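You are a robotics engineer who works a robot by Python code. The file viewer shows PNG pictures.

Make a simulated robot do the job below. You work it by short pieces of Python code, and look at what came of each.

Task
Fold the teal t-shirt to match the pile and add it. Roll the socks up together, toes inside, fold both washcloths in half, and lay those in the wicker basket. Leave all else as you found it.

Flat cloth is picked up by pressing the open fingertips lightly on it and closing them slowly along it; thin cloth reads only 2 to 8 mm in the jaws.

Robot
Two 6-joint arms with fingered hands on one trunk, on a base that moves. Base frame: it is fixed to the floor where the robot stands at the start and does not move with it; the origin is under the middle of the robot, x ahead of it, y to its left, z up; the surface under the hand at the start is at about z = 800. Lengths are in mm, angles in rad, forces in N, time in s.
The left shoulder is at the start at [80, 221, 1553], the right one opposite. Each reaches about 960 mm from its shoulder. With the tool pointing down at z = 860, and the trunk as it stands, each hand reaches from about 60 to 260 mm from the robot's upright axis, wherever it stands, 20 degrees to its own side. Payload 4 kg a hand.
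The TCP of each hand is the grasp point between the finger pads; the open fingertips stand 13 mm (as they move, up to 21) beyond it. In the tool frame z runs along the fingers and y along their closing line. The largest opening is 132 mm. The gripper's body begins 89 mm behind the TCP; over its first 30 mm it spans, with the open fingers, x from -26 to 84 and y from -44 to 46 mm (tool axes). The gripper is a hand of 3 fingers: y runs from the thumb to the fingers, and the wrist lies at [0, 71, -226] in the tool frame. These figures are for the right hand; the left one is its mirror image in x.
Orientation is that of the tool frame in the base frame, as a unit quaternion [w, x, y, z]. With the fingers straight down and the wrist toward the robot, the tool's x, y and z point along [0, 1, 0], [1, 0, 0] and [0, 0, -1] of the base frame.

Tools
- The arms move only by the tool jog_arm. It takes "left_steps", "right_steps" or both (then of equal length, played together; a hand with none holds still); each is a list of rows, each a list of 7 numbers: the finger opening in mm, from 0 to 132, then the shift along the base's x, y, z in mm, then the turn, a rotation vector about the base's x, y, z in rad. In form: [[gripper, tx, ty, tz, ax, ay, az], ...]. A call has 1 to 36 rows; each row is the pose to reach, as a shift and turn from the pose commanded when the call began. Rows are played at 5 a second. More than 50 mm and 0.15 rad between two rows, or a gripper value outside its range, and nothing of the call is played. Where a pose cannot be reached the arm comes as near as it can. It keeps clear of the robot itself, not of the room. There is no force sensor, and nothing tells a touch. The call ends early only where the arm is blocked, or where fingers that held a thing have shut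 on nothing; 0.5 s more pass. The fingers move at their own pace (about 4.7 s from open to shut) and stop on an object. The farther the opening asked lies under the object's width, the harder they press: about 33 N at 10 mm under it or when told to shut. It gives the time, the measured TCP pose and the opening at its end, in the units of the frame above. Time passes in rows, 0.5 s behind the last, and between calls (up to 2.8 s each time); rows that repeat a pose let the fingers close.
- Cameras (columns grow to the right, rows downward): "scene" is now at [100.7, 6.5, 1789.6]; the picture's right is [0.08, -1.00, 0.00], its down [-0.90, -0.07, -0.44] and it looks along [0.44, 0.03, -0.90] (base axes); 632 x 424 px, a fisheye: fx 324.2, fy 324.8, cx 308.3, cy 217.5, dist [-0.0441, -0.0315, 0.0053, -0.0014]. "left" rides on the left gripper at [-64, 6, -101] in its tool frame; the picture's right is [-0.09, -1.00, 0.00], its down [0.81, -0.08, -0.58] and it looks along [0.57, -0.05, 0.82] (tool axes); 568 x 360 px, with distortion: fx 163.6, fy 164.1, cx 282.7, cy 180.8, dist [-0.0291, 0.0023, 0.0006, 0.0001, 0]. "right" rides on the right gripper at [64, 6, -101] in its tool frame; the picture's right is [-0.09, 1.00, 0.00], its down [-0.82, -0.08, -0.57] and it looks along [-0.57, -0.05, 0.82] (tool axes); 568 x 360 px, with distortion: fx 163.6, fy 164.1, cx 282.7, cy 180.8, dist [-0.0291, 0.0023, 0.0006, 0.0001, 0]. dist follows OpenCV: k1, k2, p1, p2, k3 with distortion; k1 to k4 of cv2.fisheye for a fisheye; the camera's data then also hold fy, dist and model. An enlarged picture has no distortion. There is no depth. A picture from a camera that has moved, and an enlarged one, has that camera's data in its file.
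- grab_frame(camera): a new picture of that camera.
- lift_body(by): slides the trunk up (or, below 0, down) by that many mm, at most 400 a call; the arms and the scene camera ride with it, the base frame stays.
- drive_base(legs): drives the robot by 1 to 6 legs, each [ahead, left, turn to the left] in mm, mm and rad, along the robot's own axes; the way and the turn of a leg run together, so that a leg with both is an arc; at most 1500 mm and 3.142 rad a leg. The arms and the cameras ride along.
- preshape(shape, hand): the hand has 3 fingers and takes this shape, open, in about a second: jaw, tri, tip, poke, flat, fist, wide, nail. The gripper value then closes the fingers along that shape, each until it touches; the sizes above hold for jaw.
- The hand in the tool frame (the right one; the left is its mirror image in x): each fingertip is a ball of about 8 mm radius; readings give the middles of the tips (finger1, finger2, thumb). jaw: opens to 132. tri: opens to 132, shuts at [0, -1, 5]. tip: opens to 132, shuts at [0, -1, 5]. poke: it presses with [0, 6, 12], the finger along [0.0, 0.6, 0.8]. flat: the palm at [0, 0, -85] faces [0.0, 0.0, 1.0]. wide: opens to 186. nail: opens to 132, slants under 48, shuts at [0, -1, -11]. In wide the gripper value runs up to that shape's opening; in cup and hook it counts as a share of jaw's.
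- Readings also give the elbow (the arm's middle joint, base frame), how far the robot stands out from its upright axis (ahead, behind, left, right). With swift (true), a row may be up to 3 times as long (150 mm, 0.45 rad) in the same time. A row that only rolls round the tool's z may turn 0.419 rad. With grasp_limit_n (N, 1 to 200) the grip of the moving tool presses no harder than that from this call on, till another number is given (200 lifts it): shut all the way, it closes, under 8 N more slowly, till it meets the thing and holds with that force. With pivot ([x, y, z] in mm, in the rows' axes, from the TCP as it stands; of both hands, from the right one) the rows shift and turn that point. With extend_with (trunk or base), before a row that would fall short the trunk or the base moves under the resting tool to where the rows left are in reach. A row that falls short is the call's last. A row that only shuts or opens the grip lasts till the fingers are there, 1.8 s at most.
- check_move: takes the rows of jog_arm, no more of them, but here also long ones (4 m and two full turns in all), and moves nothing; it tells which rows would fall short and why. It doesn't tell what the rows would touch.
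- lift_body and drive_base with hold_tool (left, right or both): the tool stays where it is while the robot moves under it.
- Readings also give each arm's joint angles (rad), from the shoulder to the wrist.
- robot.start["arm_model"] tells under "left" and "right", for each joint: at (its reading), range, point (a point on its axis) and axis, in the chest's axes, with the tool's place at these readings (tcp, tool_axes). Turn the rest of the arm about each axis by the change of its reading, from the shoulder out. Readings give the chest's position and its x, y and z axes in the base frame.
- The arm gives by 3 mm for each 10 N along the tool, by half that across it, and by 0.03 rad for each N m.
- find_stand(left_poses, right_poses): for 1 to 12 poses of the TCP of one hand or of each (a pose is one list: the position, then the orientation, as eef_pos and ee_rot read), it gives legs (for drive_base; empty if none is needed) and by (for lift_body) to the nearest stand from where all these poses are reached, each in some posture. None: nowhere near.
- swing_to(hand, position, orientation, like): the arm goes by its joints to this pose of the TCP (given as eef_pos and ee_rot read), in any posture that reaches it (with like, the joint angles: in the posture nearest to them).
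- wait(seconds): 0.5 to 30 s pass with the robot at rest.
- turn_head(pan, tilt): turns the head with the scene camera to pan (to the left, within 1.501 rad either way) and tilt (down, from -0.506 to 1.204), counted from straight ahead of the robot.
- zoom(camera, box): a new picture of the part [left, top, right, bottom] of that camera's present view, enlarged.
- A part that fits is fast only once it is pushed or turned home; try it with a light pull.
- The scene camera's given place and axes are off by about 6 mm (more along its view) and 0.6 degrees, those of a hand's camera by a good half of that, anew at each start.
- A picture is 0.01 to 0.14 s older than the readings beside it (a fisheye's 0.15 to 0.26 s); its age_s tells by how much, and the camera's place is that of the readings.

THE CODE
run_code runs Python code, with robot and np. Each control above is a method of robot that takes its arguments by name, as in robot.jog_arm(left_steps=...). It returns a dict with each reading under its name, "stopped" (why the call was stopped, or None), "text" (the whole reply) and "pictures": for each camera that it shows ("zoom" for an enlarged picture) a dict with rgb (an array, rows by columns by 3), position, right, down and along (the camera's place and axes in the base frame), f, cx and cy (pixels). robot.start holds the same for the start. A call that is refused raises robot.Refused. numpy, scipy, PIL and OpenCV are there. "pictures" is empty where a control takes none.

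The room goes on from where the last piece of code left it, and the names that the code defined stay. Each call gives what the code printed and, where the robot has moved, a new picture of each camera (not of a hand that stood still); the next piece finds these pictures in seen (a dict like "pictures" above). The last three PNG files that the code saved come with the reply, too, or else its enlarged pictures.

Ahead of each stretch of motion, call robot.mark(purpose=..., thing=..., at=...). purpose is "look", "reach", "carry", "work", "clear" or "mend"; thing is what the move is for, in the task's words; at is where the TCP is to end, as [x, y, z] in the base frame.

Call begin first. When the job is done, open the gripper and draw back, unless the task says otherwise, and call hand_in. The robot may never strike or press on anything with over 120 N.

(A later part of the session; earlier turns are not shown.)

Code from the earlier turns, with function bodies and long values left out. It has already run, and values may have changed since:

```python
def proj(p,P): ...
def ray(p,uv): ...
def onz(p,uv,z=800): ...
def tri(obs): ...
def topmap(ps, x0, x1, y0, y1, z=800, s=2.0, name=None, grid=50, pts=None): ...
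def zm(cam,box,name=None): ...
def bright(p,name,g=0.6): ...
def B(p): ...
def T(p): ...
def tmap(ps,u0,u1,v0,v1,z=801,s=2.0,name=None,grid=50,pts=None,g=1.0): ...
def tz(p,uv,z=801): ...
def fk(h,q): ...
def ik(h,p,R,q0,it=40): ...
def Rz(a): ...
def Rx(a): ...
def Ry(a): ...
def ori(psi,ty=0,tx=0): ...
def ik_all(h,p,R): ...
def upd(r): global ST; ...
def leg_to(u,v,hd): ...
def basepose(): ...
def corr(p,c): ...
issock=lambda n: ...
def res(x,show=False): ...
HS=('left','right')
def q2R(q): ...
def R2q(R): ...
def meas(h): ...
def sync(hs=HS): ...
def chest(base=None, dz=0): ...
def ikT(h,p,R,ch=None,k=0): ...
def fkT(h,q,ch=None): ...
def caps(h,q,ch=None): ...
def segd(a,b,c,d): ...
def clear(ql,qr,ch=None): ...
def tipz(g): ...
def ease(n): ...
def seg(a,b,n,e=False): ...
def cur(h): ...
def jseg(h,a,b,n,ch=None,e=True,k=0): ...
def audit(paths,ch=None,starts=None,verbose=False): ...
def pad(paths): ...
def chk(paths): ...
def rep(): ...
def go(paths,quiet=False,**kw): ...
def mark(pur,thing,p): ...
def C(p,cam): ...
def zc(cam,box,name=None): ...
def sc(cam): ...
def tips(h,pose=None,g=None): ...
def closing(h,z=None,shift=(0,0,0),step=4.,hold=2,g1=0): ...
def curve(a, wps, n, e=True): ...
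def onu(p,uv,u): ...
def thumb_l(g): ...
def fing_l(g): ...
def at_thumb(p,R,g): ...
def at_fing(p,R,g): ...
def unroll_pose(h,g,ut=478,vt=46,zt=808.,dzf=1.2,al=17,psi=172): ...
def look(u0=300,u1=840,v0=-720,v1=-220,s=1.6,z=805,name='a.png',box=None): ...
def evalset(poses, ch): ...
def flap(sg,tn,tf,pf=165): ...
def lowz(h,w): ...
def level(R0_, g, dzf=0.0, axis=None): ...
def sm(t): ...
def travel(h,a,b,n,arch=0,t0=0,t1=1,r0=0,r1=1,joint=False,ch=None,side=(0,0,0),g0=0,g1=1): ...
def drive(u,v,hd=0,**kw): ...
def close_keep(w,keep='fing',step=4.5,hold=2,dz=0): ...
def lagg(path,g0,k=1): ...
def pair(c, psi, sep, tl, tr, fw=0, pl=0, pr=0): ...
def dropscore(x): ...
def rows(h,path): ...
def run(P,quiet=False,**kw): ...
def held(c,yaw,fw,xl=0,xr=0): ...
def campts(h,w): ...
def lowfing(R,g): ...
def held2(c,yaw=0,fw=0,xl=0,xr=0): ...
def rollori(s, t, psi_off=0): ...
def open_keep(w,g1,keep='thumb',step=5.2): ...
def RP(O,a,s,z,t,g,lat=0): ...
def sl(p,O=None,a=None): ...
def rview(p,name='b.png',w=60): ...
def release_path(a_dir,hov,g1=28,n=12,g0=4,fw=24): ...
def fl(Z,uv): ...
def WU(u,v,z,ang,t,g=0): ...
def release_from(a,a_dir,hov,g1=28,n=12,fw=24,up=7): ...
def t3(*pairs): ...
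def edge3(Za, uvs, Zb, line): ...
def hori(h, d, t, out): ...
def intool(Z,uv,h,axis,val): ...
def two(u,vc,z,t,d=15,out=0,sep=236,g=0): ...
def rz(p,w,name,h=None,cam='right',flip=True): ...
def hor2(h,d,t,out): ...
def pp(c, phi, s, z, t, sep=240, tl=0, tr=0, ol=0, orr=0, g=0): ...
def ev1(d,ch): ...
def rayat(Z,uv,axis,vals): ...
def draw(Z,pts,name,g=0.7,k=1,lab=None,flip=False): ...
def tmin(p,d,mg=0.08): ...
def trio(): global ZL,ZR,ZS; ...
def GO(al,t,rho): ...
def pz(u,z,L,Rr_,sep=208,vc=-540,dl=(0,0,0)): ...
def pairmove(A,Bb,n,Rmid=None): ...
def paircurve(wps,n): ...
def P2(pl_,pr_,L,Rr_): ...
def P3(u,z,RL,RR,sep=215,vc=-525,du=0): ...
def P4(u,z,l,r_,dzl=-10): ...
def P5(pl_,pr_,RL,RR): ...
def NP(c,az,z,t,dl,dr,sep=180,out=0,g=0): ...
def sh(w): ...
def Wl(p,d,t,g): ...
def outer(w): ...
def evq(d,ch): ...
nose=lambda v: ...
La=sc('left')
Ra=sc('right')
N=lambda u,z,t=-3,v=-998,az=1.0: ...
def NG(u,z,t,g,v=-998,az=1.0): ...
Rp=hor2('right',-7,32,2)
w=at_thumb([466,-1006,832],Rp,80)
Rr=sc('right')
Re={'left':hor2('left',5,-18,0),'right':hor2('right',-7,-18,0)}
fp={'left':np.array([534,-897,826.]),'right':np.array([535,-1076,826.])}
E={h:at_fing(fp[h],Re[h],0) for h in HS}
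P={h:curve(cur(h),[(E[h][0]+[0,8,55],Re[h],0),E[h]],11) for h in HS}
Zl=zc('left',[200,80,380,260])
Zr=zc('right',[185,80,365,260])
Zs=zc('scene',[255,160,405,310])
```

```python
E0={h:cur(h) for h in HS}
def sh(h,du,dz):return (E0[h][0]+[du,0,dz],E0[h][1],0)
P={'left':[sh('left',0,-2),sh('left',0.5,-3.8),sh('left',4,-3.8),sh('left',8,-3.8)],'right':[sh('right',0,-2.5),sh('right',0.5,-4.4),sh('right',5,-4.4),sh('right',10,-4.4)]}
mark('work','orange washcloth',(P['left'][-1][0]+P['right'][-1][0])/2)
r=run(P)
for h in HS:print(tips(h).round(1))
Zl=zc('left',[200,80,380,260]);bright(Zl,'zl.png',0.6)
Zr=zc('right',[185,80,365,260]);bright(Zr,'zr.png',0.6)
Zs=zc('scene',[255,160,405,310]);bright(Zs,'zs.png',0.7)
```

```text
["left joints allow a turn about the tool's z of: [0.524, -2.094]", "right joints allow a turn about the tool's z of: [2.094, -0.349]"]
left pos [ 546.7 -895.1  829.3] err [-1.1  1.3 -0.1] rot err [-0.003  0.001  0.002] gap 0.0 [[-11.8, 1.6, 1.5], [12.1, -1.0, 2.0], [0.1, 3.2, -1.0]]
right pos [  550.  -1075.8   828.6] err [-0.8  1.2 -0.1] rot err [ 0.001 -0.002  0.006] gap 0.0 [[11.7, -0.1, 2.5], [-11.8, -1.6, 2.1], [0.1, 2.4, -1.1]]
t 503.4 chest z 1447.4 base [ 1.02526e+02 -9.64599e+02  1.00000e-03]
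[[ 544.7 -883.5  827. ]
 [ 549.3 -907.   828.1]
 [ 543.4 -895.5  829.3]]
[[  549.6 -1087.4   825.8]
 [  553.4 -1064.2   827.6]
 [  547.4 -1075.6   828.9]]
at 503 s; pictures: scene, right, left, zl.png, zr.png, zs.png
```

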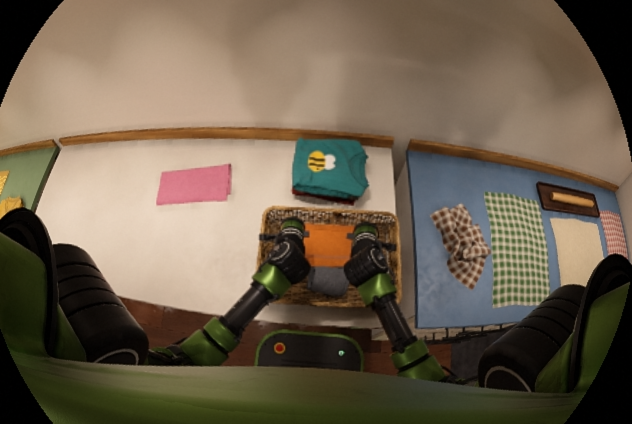

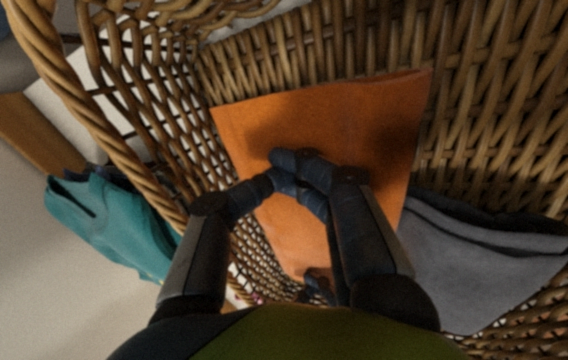

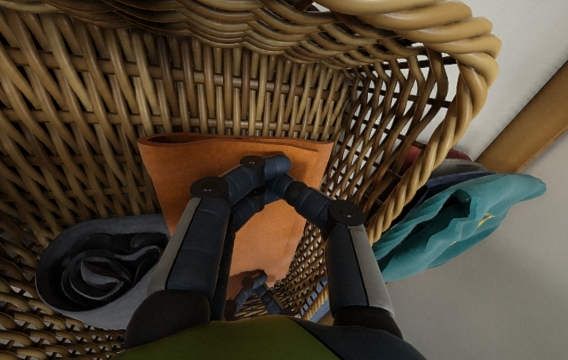

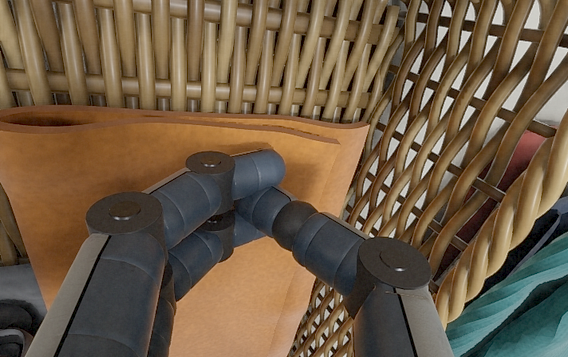

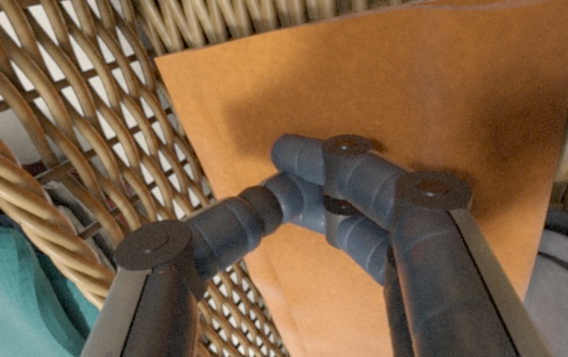

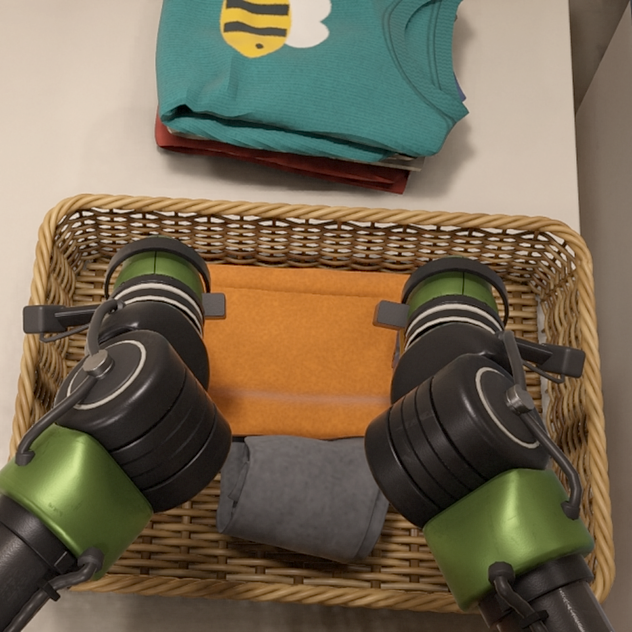

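```python
E0={h:cur(h) for h in HS}
P={'left':[sh('left',-1,-3),sh('left',-1,-4.8),sh('left',3,-4.8),sh('left',6,-4.8)],'right':[sh('right',-1,-3),sh('right',-1,-4.3),sh('right',3,-4.3),sh('right',7,-4.3)]}
mark('work','orange washcloth',(P['left'][-1][0]+P['right'][-1][0])/2)
r=run(P)
for h in HS:print(tips(h).round(1))
Zl=zc('left',[200,80,380,260]);bright(Zl,'zl.png',0.6)
Zr=zc('right',[185,80,365,260]);bright(Zr,'zr.png',0.6)
Zs=zc('scene',[255,160,405,310]);bright(Zs,'zs.png',0.7)
```

```text
["left joints allow a turn about the tool's z of: [0.524, -2.094]", "right joints allow a turn about the tool's z of: [2.269, -0.349]"]
left pos [ 552.2 -894.9  825. ] err [-1.7  1.4  0.4] rot err [-0.003  0.001  0.002] gap 0.0 [[-11.6, 0.3, 1.5], [12.1, -1.0, 2.0], [0.1, 3.2, -1.0]]
right pos [  556.5 -1075.5   824.6] err [-1.3  1.5  0.2] rot err [-0.001 -0.003  0.005] gap 0.0 [[11.7, -0.1, 2.5], [-11.8, -1.6, 2.1], [0.1, 2.4, -1.1]]
t 504.7 chest z 1447.5 base [ 1.02430e+02 -9.64571e+02  1.00000e-03]
[[ 551.4 -883.4  823.1]
 [ 554.8 -906.9  823.8]
 [ 548.8 -895.3  825. ]]
[[  556.1 -1087.1   821.8]
 [  560.  -1063.9   823.5]
 [  553.9 -1075.3   824.9]]
at 505 s; pictures: scene, right, left, zl.png, zr.png, zs.png
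```

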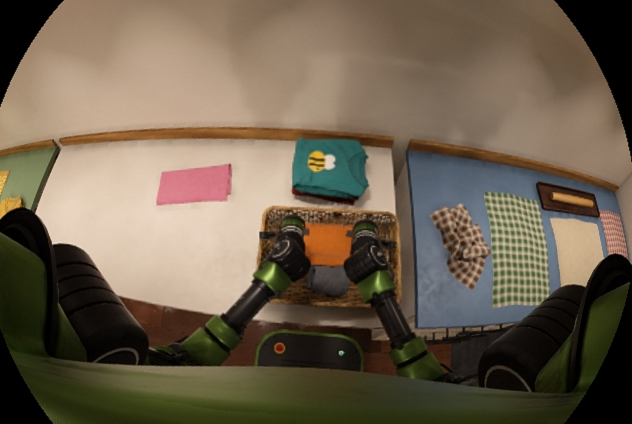

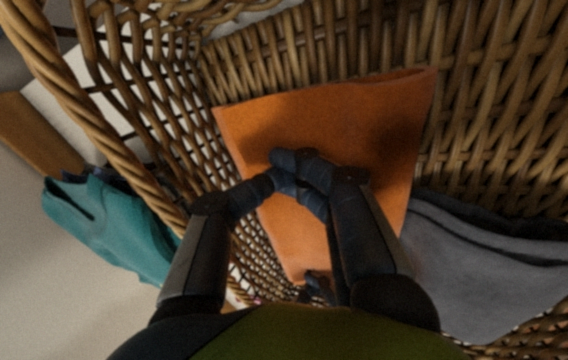

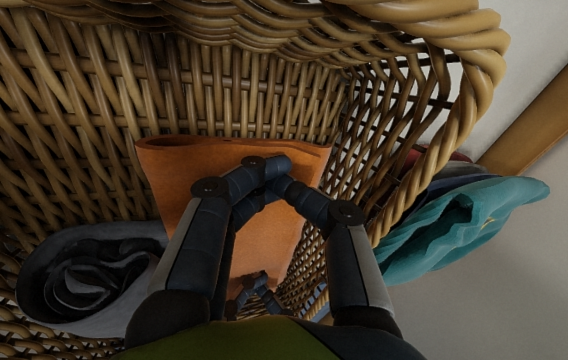

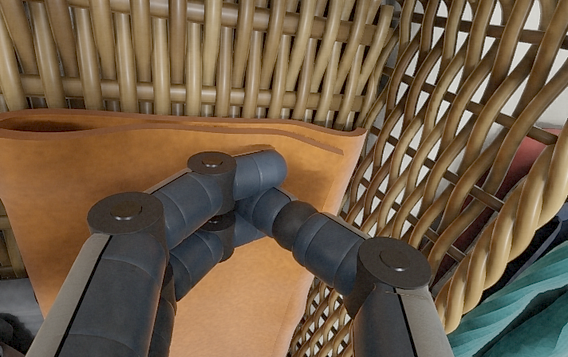

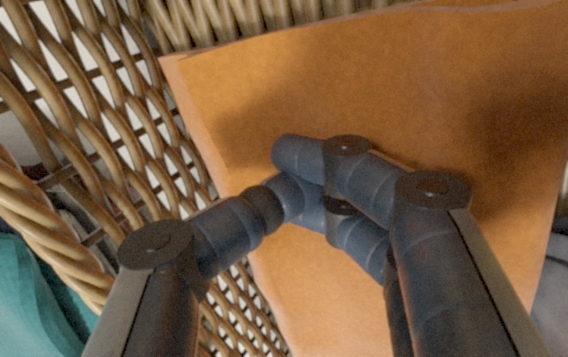

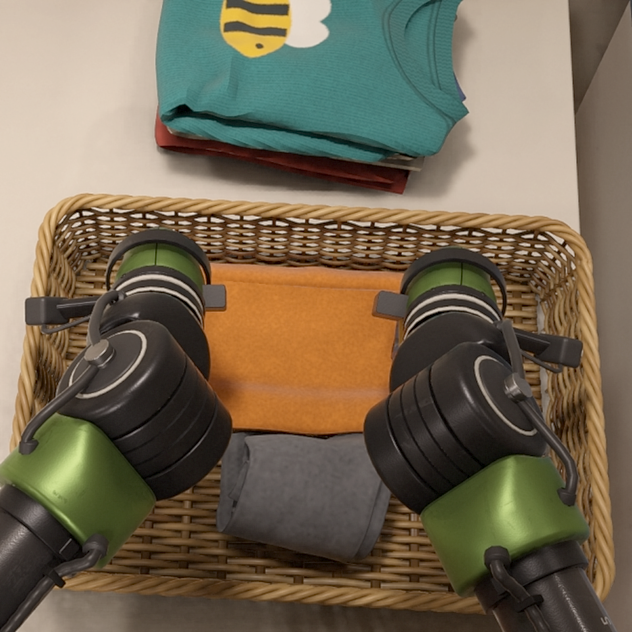

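```python
E0={h:cur(h) for h in HS}
P={h:[sh(h,-2.5,0),sh(h,-5,0.3),sh(h,-5.5,6)] for h in HS}
U=NP((552,-968),0,955,-3,6,-7,200,2,32)
for h in HS:P[h]+=curve(P[h][-1],[(E0[h][0]+[-7,3,55],E0[h][1],14),U[h]],7,e=False)
audit(P)
mark('clear','orange washcloth',[552,-968,955])
r=run(P)
Ll=sc('left');Rr=sc('right');Zs=zc('scene',[255,160,405,310]);bright(Zs,'zs.png',0.7)
tmap([Ll],340,630,-1180,-810,z=816,s=2.6,name='a.png',g=0.7)
tmap([Rr],340,630,-1180,-810,z=816,s=2.6,name='b.png',g=0.7)
```

```text
left n 10 step 19 mm 0.061 rad, dq 0.12, margin 0.34, |j6|min 0.78 bad []
right n 10 step 18 mm 0.062 rad, dq 0.12, margin 0.36, |j6|min 0.71 bad []
arm clearance 51 at 3
["left joints allow a turn about the tool's z of: [0.175, -1.222]", "right joints allow a turn about the tool's z of: [1.222, -0.175]"]
left pos [ 550.7 -866.3  955.1] err [-1.3  1.7  0.1] rot err [-0.003 -0.003 -0.003] gap 32.4 [[-12.6, 23.7, 4.9], [11.8, 24.4, 4.9], [0.4, -24.8, 4.3]]
right pos [  551.2 -1066.7   954.9] err [-0.8  1.3 -0.1] rot err [ 0.003 -0.002  0.001] gap 31.7 [[13.0, 23.3, 4.7], [-12.0, 24.1, 6.3], [-0.3, -24.9, 4.2]]
t 507.2 chest z 1447.4 base [ 1.02554e+02 -9.64503e+02  1.00000e-03]
at 507 s; pictures: scene, right, left, zs.png, a.png, b.png
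```

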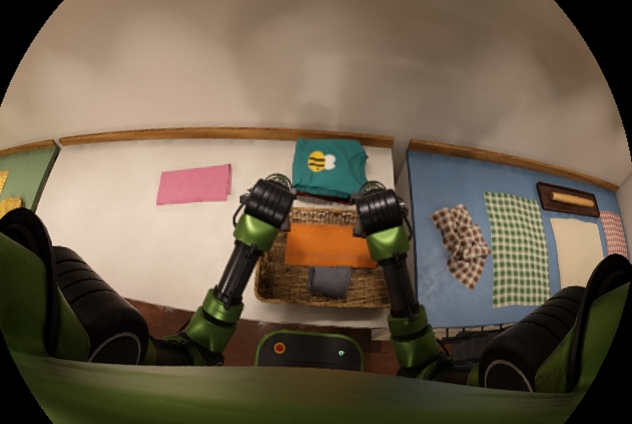

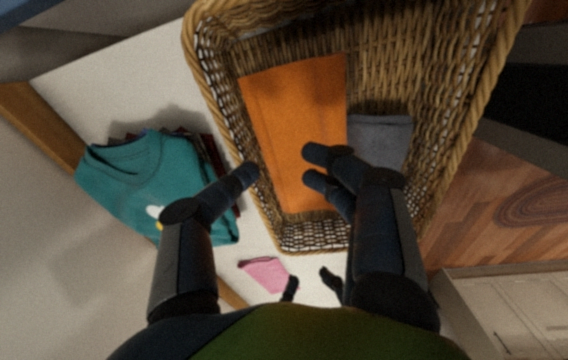

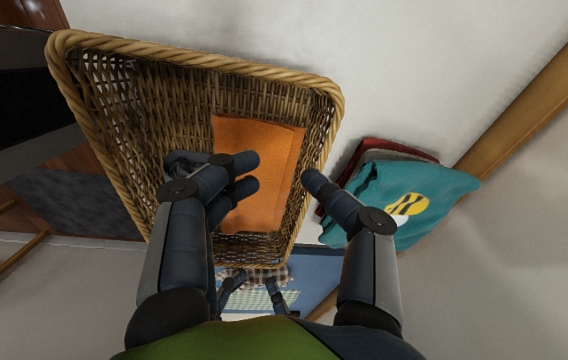

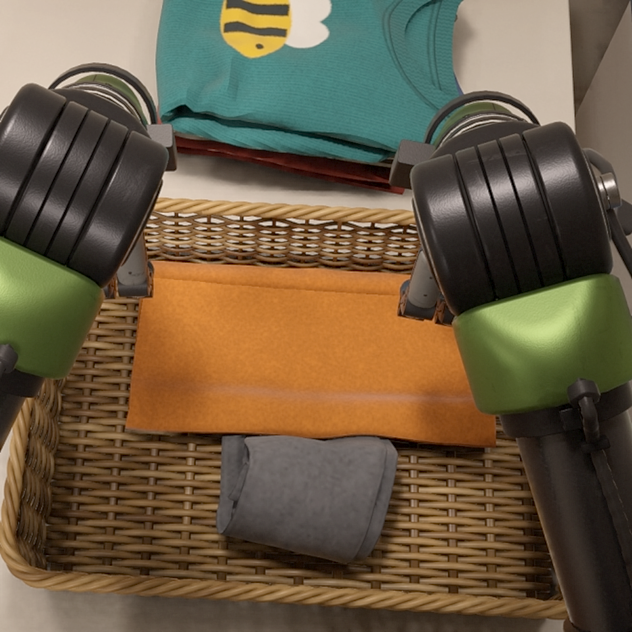

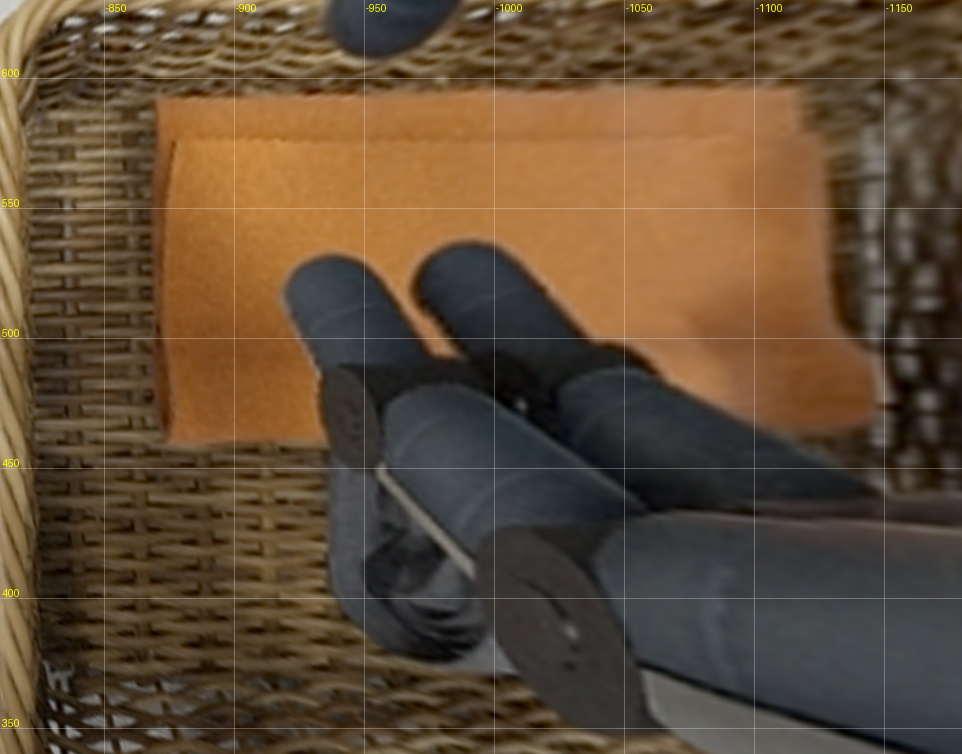

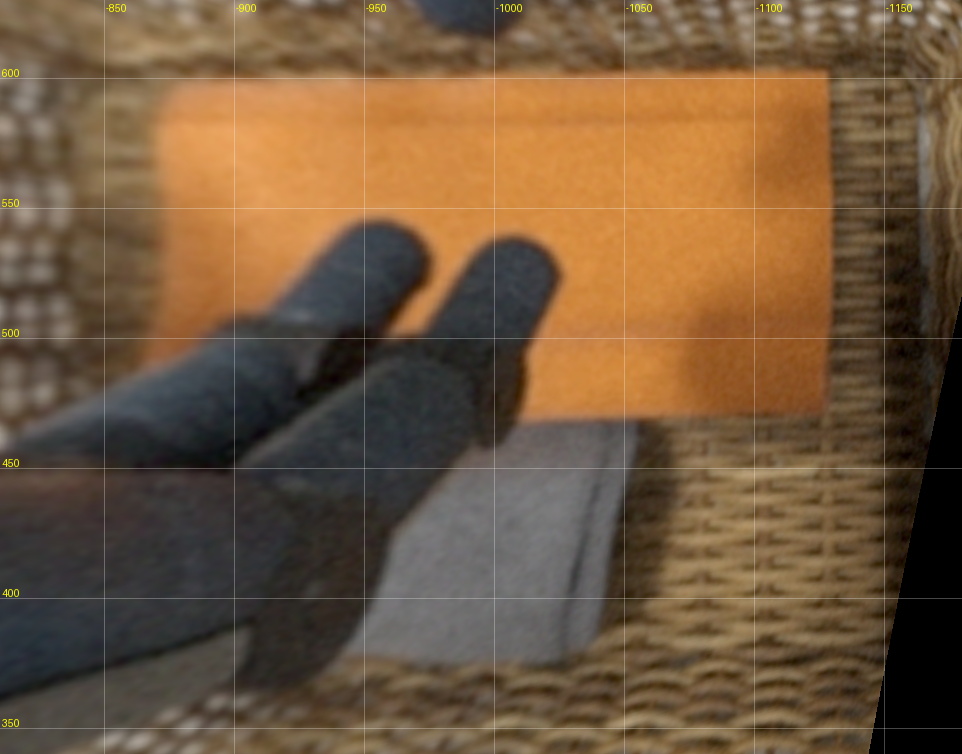

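```python
mark('reach','pink washcloth',[560,-590,955])
r=drive(112,-588,0);rep()
Ll=sc('left');Rr=sc('right')
a=look(560,860,-720,-340,s=2,z=807,name='c.png')
tmap([Ll],590,840,-700,-360,z=807,s=2.6,name='a.png',g=0.7)
tmap([Rr],590,840,-700,-360,z=807,s=2.6,name='b.png',g=0.7)
```

```text
None base [ 1.10340e+02 -5.93937e+02 -1.00000e-03]
left pos [ 560.5 -498.   955.1] err [0. 0. 0.] rot err [0. 0. 0.] gap 32.4 [[-12.6, 23.7, 4.9], [11.8, 24.4, 4.9], [0.4, -24.8, 4.3]]
right pos [ 560.5 -698.3  954.8] err [0. 0. 0.] rot err [0. 0. 0.] gap 31.7 [[13.0, 23.3, 4.7], [-12.0, 24.1, 6.3], [-0.3, -24.9, 4.2]]
t 509.8 chest z 1447.4 base [ 1.10340e+02 -5.93937e+02 -1.00000e-03]
at 510 s; pictures: scene, right, left, c.png, a.png, b.png
```

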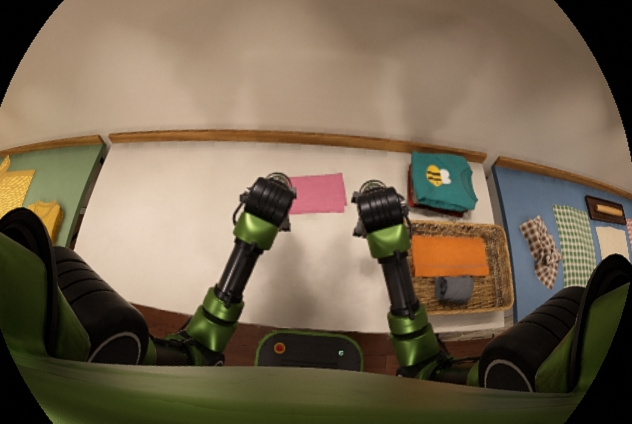

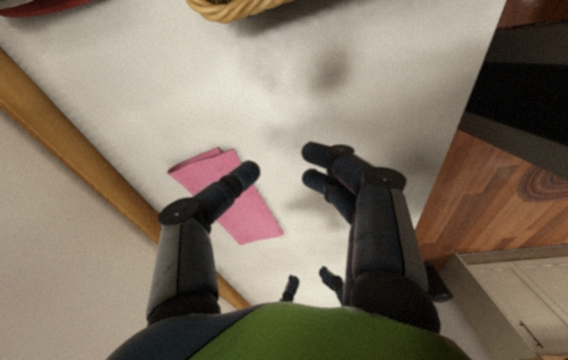

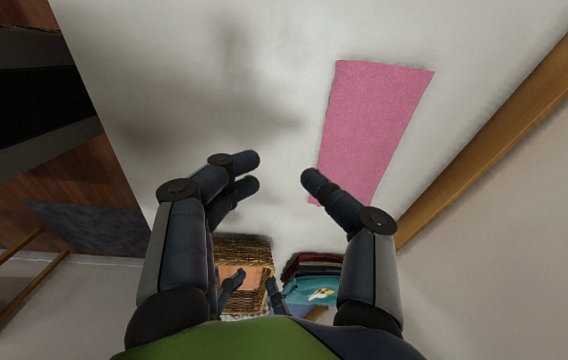

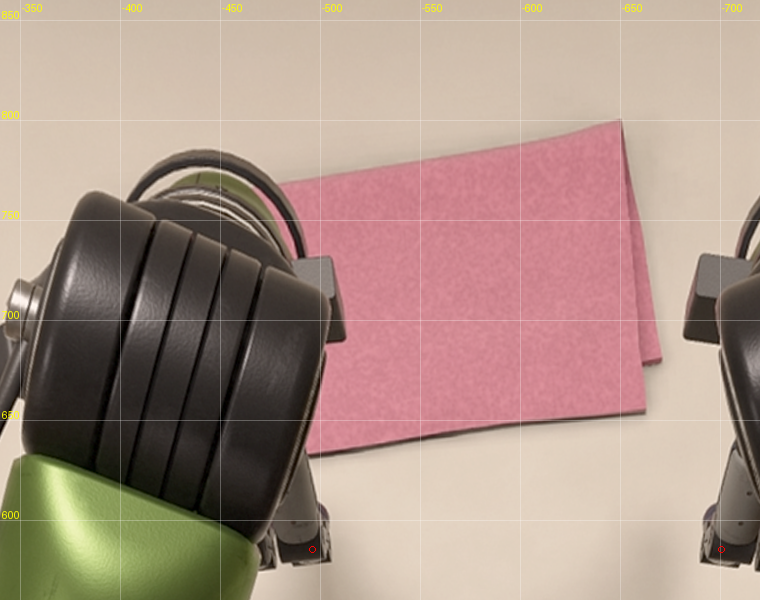

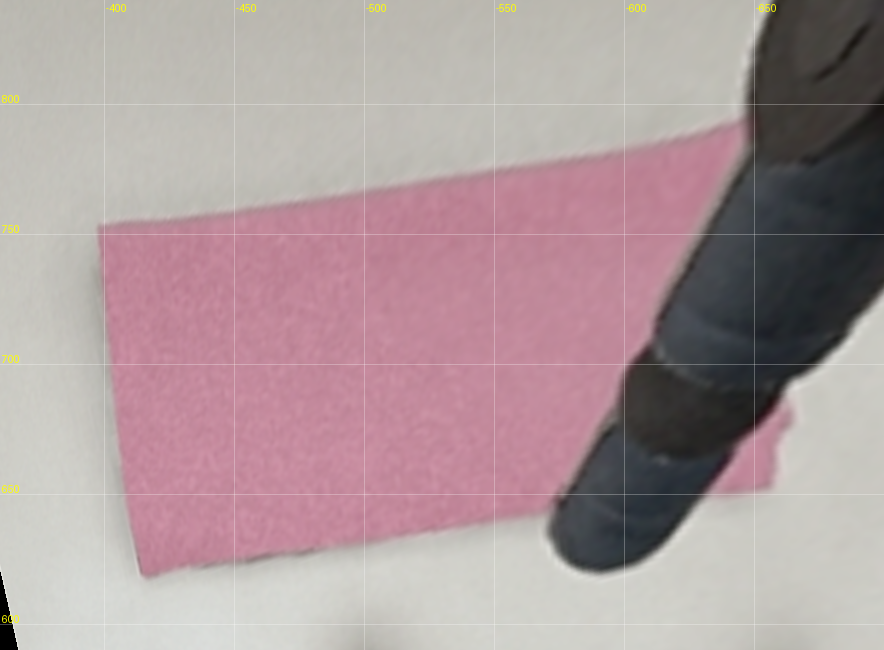

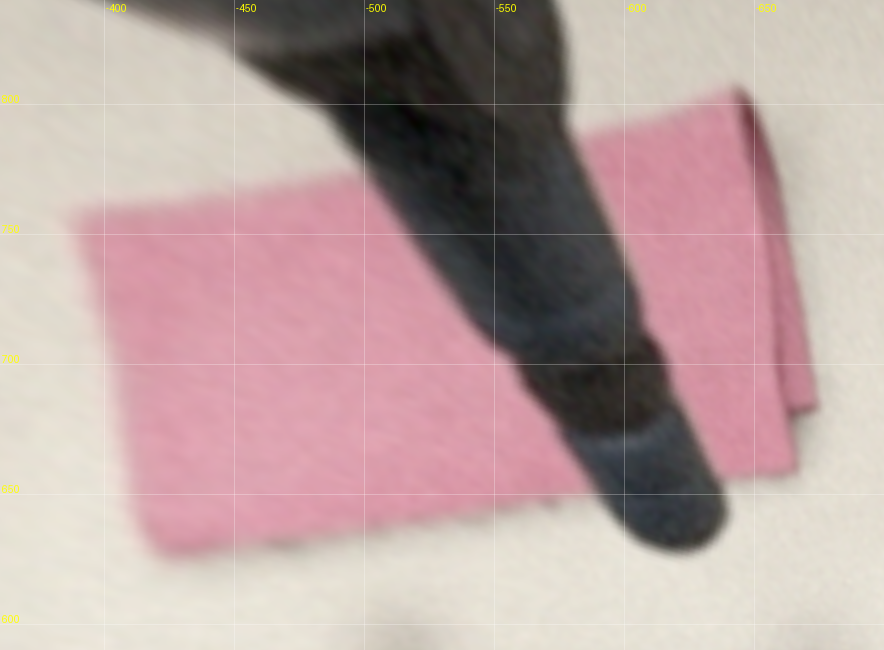

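```python
AZ=9
Rk={'left':Rz(AZ)@hor2('left',4,6,1),'right':Rz(AZ)@hor2('right',-7,6,1)}
fk={'left':np.array([727,-430.,845]),'right':np.array([758,-626.5,845])}
H={h:at_fing(fk[h],Rk[h],34) for h in HS}
P={h:curve(cur(h),[(H[h][0]+[-45,-18,55],Rk[h],34),H[h]],11) for h in HS};audit(P)
mark('reach','pink washcloth',(H['left'][0]+H['right'][0])/2)
r=run(P)
La=sc('left');Ra=sc('right')
tmap([La],600,820,-560,-360,z=807,s=3,name='a.png',g=0.7,pts=tips('left'))
tmap([Ra],620,840,-700,-500,z=807,s=3,name='b.png',g=0.7,pts=tips('right'))
```

```text
Traceback (most recent call last):
  File "code259", line 5, in <module>
    P={h:curve(cur(h),[(H[h][0]+[-45,-18,55],Rk[h],34),H[h]],11) for h in HS};audit(P)
                                                                              ~~~~~^^^
  File "code11", line 58, in audit
    s=ikT(h,x[0],x[1],ch)
  File "code11", line 19, in ikT
    c,A=ch or chest();s=ik_all(h,A.T@(np.array(p,float)-c),A.T@R)
                        ~~~~~~^^^^^^^^^^^^^^^^^^^^^^^^^^^^^^^^^^^
  File "code6", line 11, in ik_all
    p0,R0_,pts,axs=fk(h,np.zeros(7))
                   ~~^^^^^^^^^^^^^^^
TypeError: 'dict' object is not callable
at 510 s; pictures: none, as the robot has not moved
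```

```python
import linecache,ast
fpk=fk
src=None
for i in range(1,260):
    s=''.join(linecache.getlines('code%d'%i))
    if 'def fk(' in s:
        for n in ast.parse(s).body:
            if isinstance(n,ast.FunctionDef) and n.name=='fk':src=ast.get_source_segment(s,n);print('found in',i)
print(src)
if src:exec(src,globals())
# any other helper overwritten in this stretch?
names=set()
for i in range(1,260):
    s=''.join(linecache.getlines('code%d'%i))
    try:names|={n.name for n in ast.parse(s).body if isinstance(n,ast.FunctionDef)}
    except Exception:pass
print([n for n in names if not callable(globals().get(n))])
```

```text
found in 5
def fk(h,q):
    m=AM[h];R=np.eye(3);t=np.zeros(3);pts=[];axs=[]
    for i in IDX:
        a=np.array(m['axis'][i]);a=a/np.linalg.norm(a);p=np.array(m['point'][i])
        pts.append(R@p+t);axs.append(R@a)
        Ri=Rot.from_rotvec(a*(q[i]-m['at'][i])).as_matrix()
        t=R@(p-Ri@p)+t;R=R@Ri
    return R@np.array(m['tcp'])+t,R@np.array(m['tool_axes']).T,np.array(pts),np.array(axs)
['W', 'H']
at 510 s; pictures: none, as the robot has not moved
```

```python
audit(P)
mark('reach','pink washcloth',(H['left'][0]+H['right'][0])/2)
r=run(P)
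La=sc('left');Ra=sc('right')
tmap([La],600,820,-560,-360,z=807,s=3,name='a.png',g=0.7,pts=tips('left'))
tmap([Ra],620,840,-700,-500,z=807,s=3,name='b.png',g=0.7,pts=tips('right'))
```

```text
left n 11 step 27 mm 0.034 rad, dq 0.12, margin 0.25, |j6|min 1.01 bad []
right n 11 step 30 mm 0.036 rad, dq 0.15, margin 0.19, |j6|min 0.86 bad []
arm clearance 83 at 10
["left joints allow a turn about the tool's z of: [0.175, -1.571]", "right joints allow a turn about the tool's z of: [0.873, -0.175]"]
left pos [ 751.4 -421.9  847. ] err [-0.2  2.4 -0.4] rot err [-0.005 -0.002  0.002] gap 33.8 [[-12.0, 24.8, 4.3], [11.5, 25.7, 5.3], [0.2, -26.5, 4.3]]
right pos [ 783.4 -623.9  847. ] err [ 0.2  1.8 -0.3] rot err [ 0.001 -0.001 -0.006] gap 33.5 [[12.4, 24.3, 5.6], [-12.4, 24.2, 6.1], [0.0, -26.8, 4.5]]
t 513.3 chest z 1447.4 base [ 1.10287e+02 -5.93401e+02 -1.00000e-03]
at 513 s; pictures: scene, right, left, a.png, b.png
```

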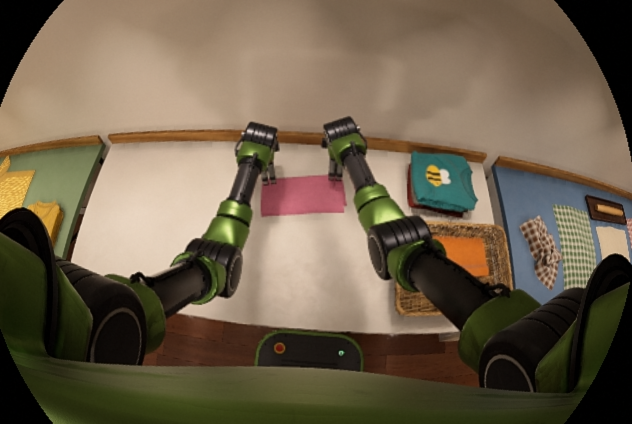

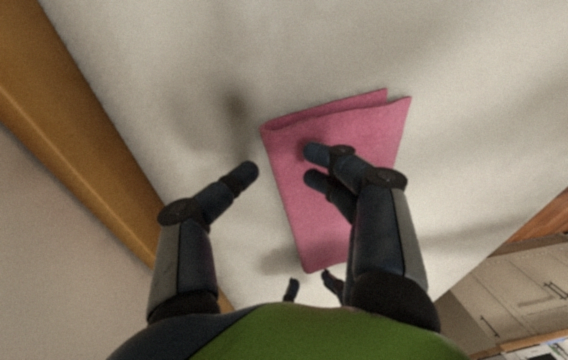

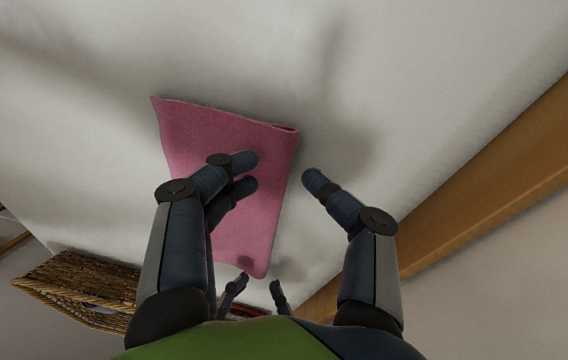

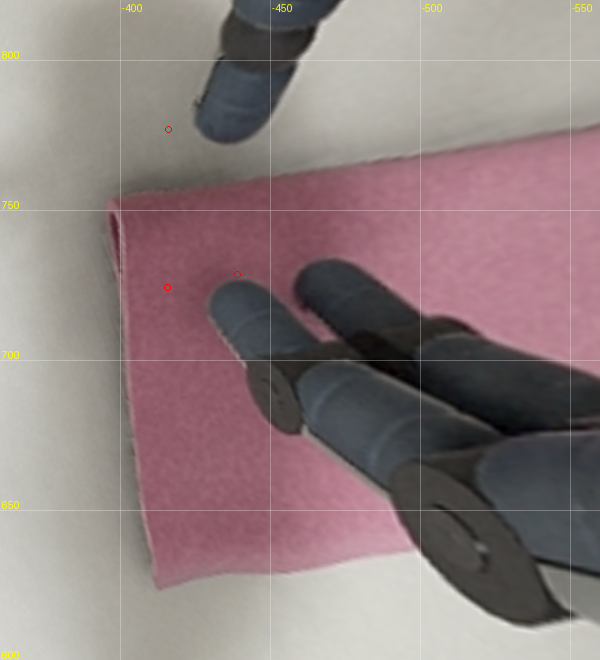

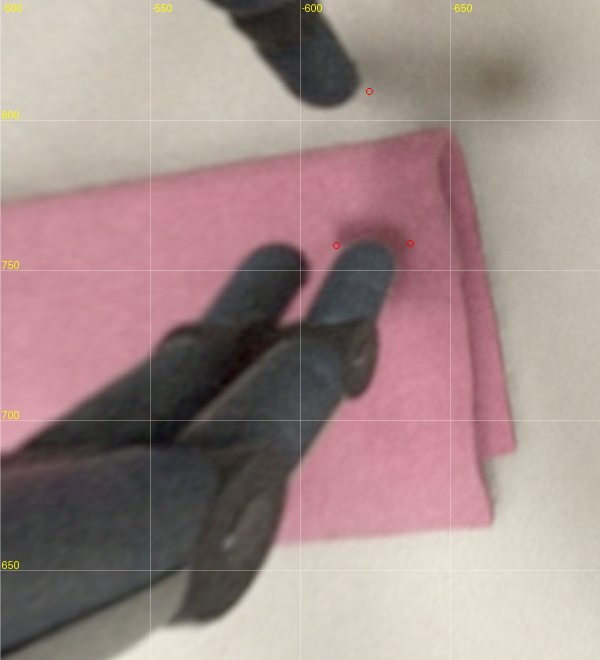

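```python
fpk={'left':np.array([727.5,-431.,812]),'right':np.array([759.5,-627,812])}
D={h:at_fing(fpk[h],Rk[h],34) for h in HS}
P={h:seg(cur(h),D[h],5,True)+close_keep(D[h],'fing',step=4.5,hold=2,dz=-1) for h in HS}
mark('reach','pink washcloth',(P['left'][-1][0]+P['right'][-1][0])/2)
r=run(P)
for h in HS:print(tips(h).round(1))
Zl=zc('left',[200,90,360,250]);bright(Zl,'zl.png',0.7)
Zr=zc('right',[205,90,365,250]);bright(Zr,'zr.png',0.7)
```

```text
["left joints allow a turn about the tool's z of: [0.175, -1.571]", "right joints allow a turn about the tool's z of: [0.698, -0.175]"]
left pos [ 737.  -426.6  816.3] err [1.4 2.5 1.2] rot err [-0.002 -0.005  0.002] gap 12.2 [[-11.8, 7.4, 3.3], [11.6, 7.2, 1.5], [0.0, -5.0, -1.6]]
right pos [ 768.8 -624.4  816.8] err [1.  2.3 1.7] rot err [ 0.001 -0.001 -0.006] gap 14.4 [[11.5, 8.5, 1.7], [-12.0, 8.4, 2.7], [0.5, -8.1, 0.5]]
t 516.3 chest z 1447.5 base [ 1.10383e+02 -5.93429e+02 -1.00000e-03]
[[ 726.8 -416.9  813.6]
 [ 732.5 -439.5  815.7]
 [ 742.  -425.4  817.4]]
[[ 760.5 -636.2  815.9]
 [ 759.8 -612.7  815.1]
 [ 776.8 -624.7  815.4]]
at 516 s; pictures: scene, right, left, zl.png, zr.png
```

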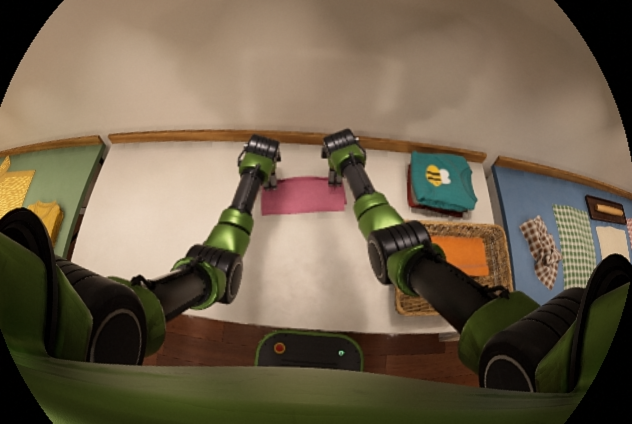

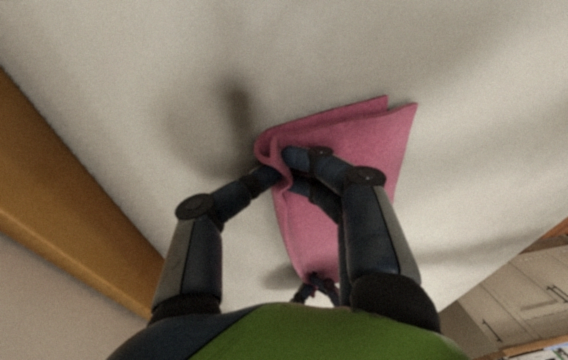

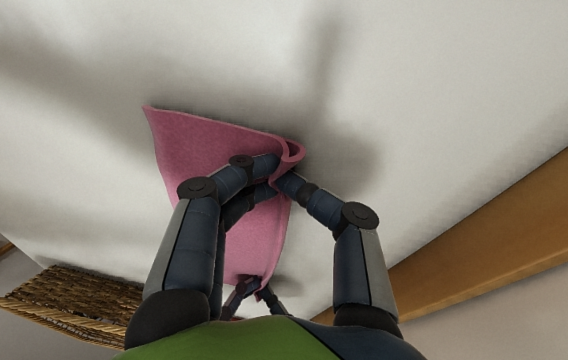

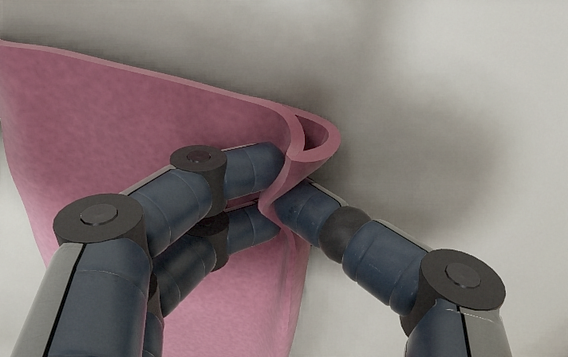

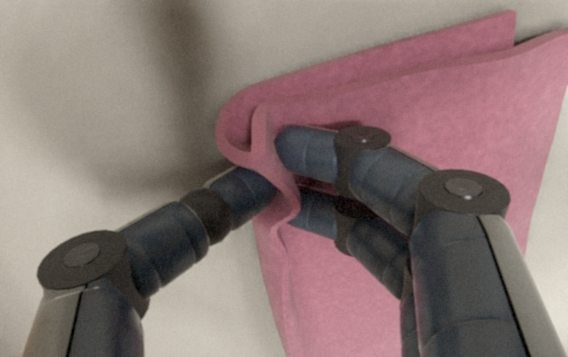

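```python
A0={h:cur(h) for h in HS}
c0=(A0['left'][0]+A0['right'][0])/2;dv=A0['left'][0]-A0['right'][0];SEP=np.linalg.norm(dv[:2]);az0=np.degrees(np.arctan2(-dv[0],dv[1]));print(c0,SEP,az0)
SEP-=0.5
Wp=[NP((c0[0]-12,c0[1]-2),az0,850,5,4,-7,SEP,1),NP((675,c0[1]-12),7,940,2,4,-7,SEP,1),NP((568,c0[1]-30),1.3,1055,-3,4,-7,SEP,1)]
P=paircurve(Wp,15);audit(P)
mark('carry','pink washcloth',[568,c0[1]-30,1055])
r=run(P)
Zl=zc('left',[240,90,340,190]);bright(Zl,'zl.png',0.7)
Zr=zc('right',[220,85,320,185]);bright(Zr,'zr.png',0.7)
Zs=zc('scene',[235,140,375,280]);bright(Zs,'zs.png',0.7)
```

```text
[ 751.67045071 -527.91167     815.14759035] 200.2638412308148 9.258981369863148
left n 15 step 25 mm 0.022 rad, dq 0.11, margin 0.15, |j6|min 0.97 bad []
right n 15 step 27 mm 0.021 rad, dq 0.13, margin 0.24, |j6|min 0.85 bad []
arm clearance 78 at 3
["left joints allow a turn about the tool's z of: [0.175, -0.873]", "right joints allow a turn about the tool's z of: [0.698, -0.349]"]
left pos [ 565.6 -455.8 1055. ] err [-0.1  2.3  0. ] rot err [-0.005 -0.001  0.002] gap 10.4 [[-11.8, 7.4, 3.3], [11.5, 7.7, 3.0], [0.0, -5.0, -1.6]]
right pos [ 570.4 -655.9 1056.1] err [0.2 1.9 1.1] rot err [-0.004  0.002  0.002] gap 14.0 [[11.5, 8.5, 1.7], [-12.0, 8.4, 2.7], [0.5, -8.1, 0.5]]
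t 519.8 chest z 1447.3 base [ 1.10259e+02 -5.93497e+02 -1.00000e-03]
at 520 s; pictures: scene, right, left, zl.png, zr.png, zs.png
```

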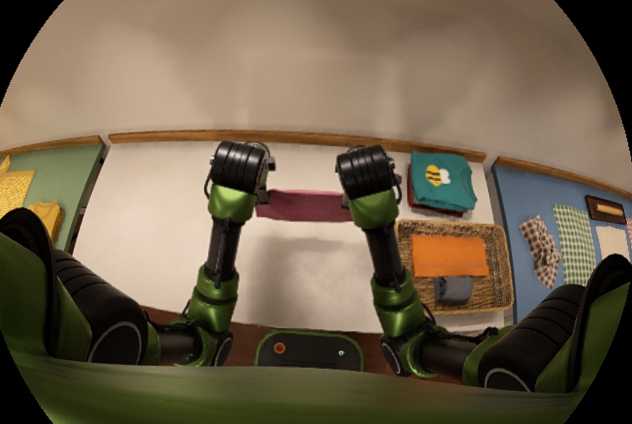

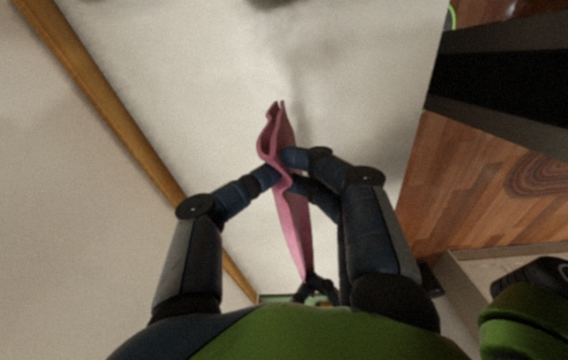

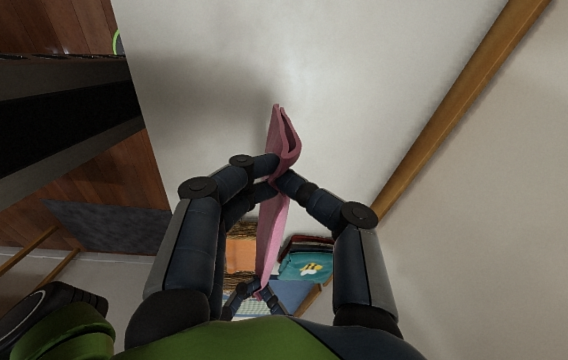

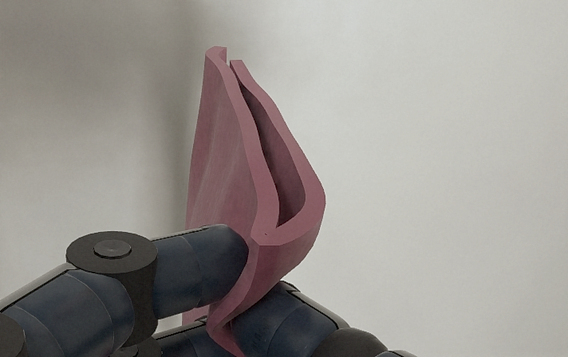

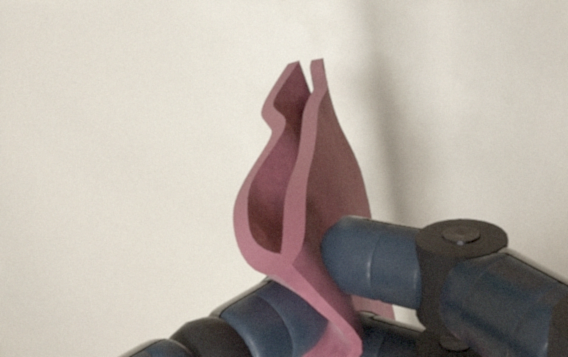

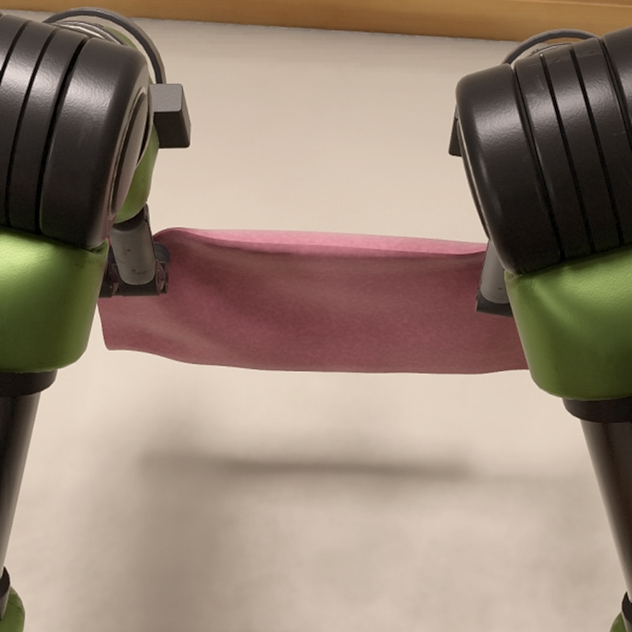

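```python
p=t3((Zl,(214,48)),(Zs,(107,350)))
print(rayat(Zr,(318,60),2,[925,935,945]).round(0).tolist())
for uv in[(180,362),(300,371),(430,372),(520,369)]:print(uv,rayat(Zs,uv,2,[925,935]).round(0).tolist())
mark('carry','pink washcloth',[560,-928,1055])
r=drive(104,-968,0);rep()
```

```text
[ 550.8 -426.3  949.3] [0.2 0.2]
[[575.0, -685.0, 925.0], [574.0, -686.0, 935.0], [573.0, -688.0, 945.0]]
(180, 362) [[558.0, -466.0, 925.0], [553.0, -467.0, 935.0]]
(300, 371) [[558.0, -538.0, 925.0], [553.0, -539.0, 935.0]]
(430, 372) [[564.0, -615.0, 925.0], [559.0, -615.0, 935.0]]
(520, 369) [[570.0, -669.0, 925.0], [565.0, -668.0, 935.0]]
None base [ 1.04973e+02 -9.73017e+02  5.00000e-03]
left pos [ 559.7 -829.3 1054.4] err [0. 0. 0.] rot err [0. 0. 0.] gap 10.4 [[-11.8, 7.4, 3.3], [11.5, 7.7, 3.0], [0.0, -5.0, -1.6]]
right pos [  565.4 -1029.6  1056.1] err [0. 0. 0.] rot err [0. 0. 0.] gap 14.0 [[11.5, 8.5, 1.7], [-12.0, 8.4, 2.7], [0.5, -8.1, 0.5]]
t 522.8 chest z 1447.4 base [ 1.04973e+02 -9.73017e+02  5.00000e-03]
at 523 s; pictures: scene, right, left
```

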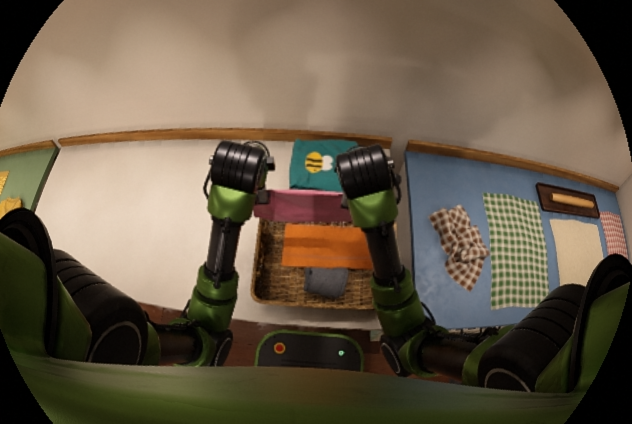

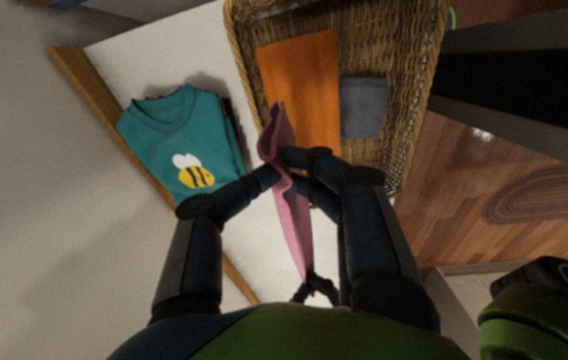

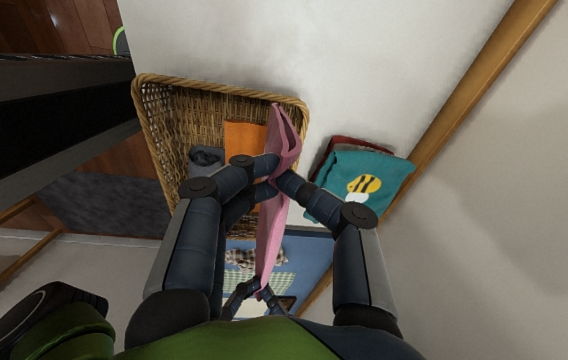

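```python
N=lambda u,z,t=-3,g=0,v=-998,az=0.3:NP((u,v),az,z,t,4,-7,SEP,1,g)
P=paircurve([N(570,1030,v=-978),N(576,985),N(595,942)],11);audit(P)
mark('carry','pink washcloth',[595,-998,942])
r=run(P)
Zl=zc('left',[230,70,350,190]);bright(Zl,'zl.png',0.6)
Zr=zc('right',[210,70,330,190]);bright(Zr,'zr.png',0.6)
Zs=zc('scene',[250,160,400,310]);bright(Zs,'zs.png',0.7)
```

```text
left n 11 step 19 mm 0.006 rad, dq 0.05, margin 0.16, |j6|min 1.27 bad []
right n 11 step 19 mm 0.007 rad, dq 0.06, margin 0.24, |j6|min 1.25 bad []
arm clearance 79 at 6
["left joints allow a turn about the tool's z of: [0.175, -1.222]", "right joints allow a turn about the tool's z of: [1.396, -0.175]"]
left pos [ 594.1 -900.1  942.5] err [-0.4 -2.   0.5] rot err [ 0.     0.    -0.001] gap 10.4 [[-11.8, 7.4, 3.3], [11.5, 7.7, 3.0], [0.0, -5.0, -1.6]]
right pos [  594.8 -1099.5   941.4] err [-0.7 -1.7 -0.6] rot err [ 0.005 -0.004 -0.001] gap 14.0 [[11.5, 8.5, 1.7], [-12.0, 8.4, 2.7], [0.5, -8.1, 0.5]]
t 526.2 chest z 1447.4 base [ 1.05025e+02 -9.73553e+02  5.00000e-03]
at 526 s; pictures: scene, right, left, zl.png, zr.png, zs.png
```

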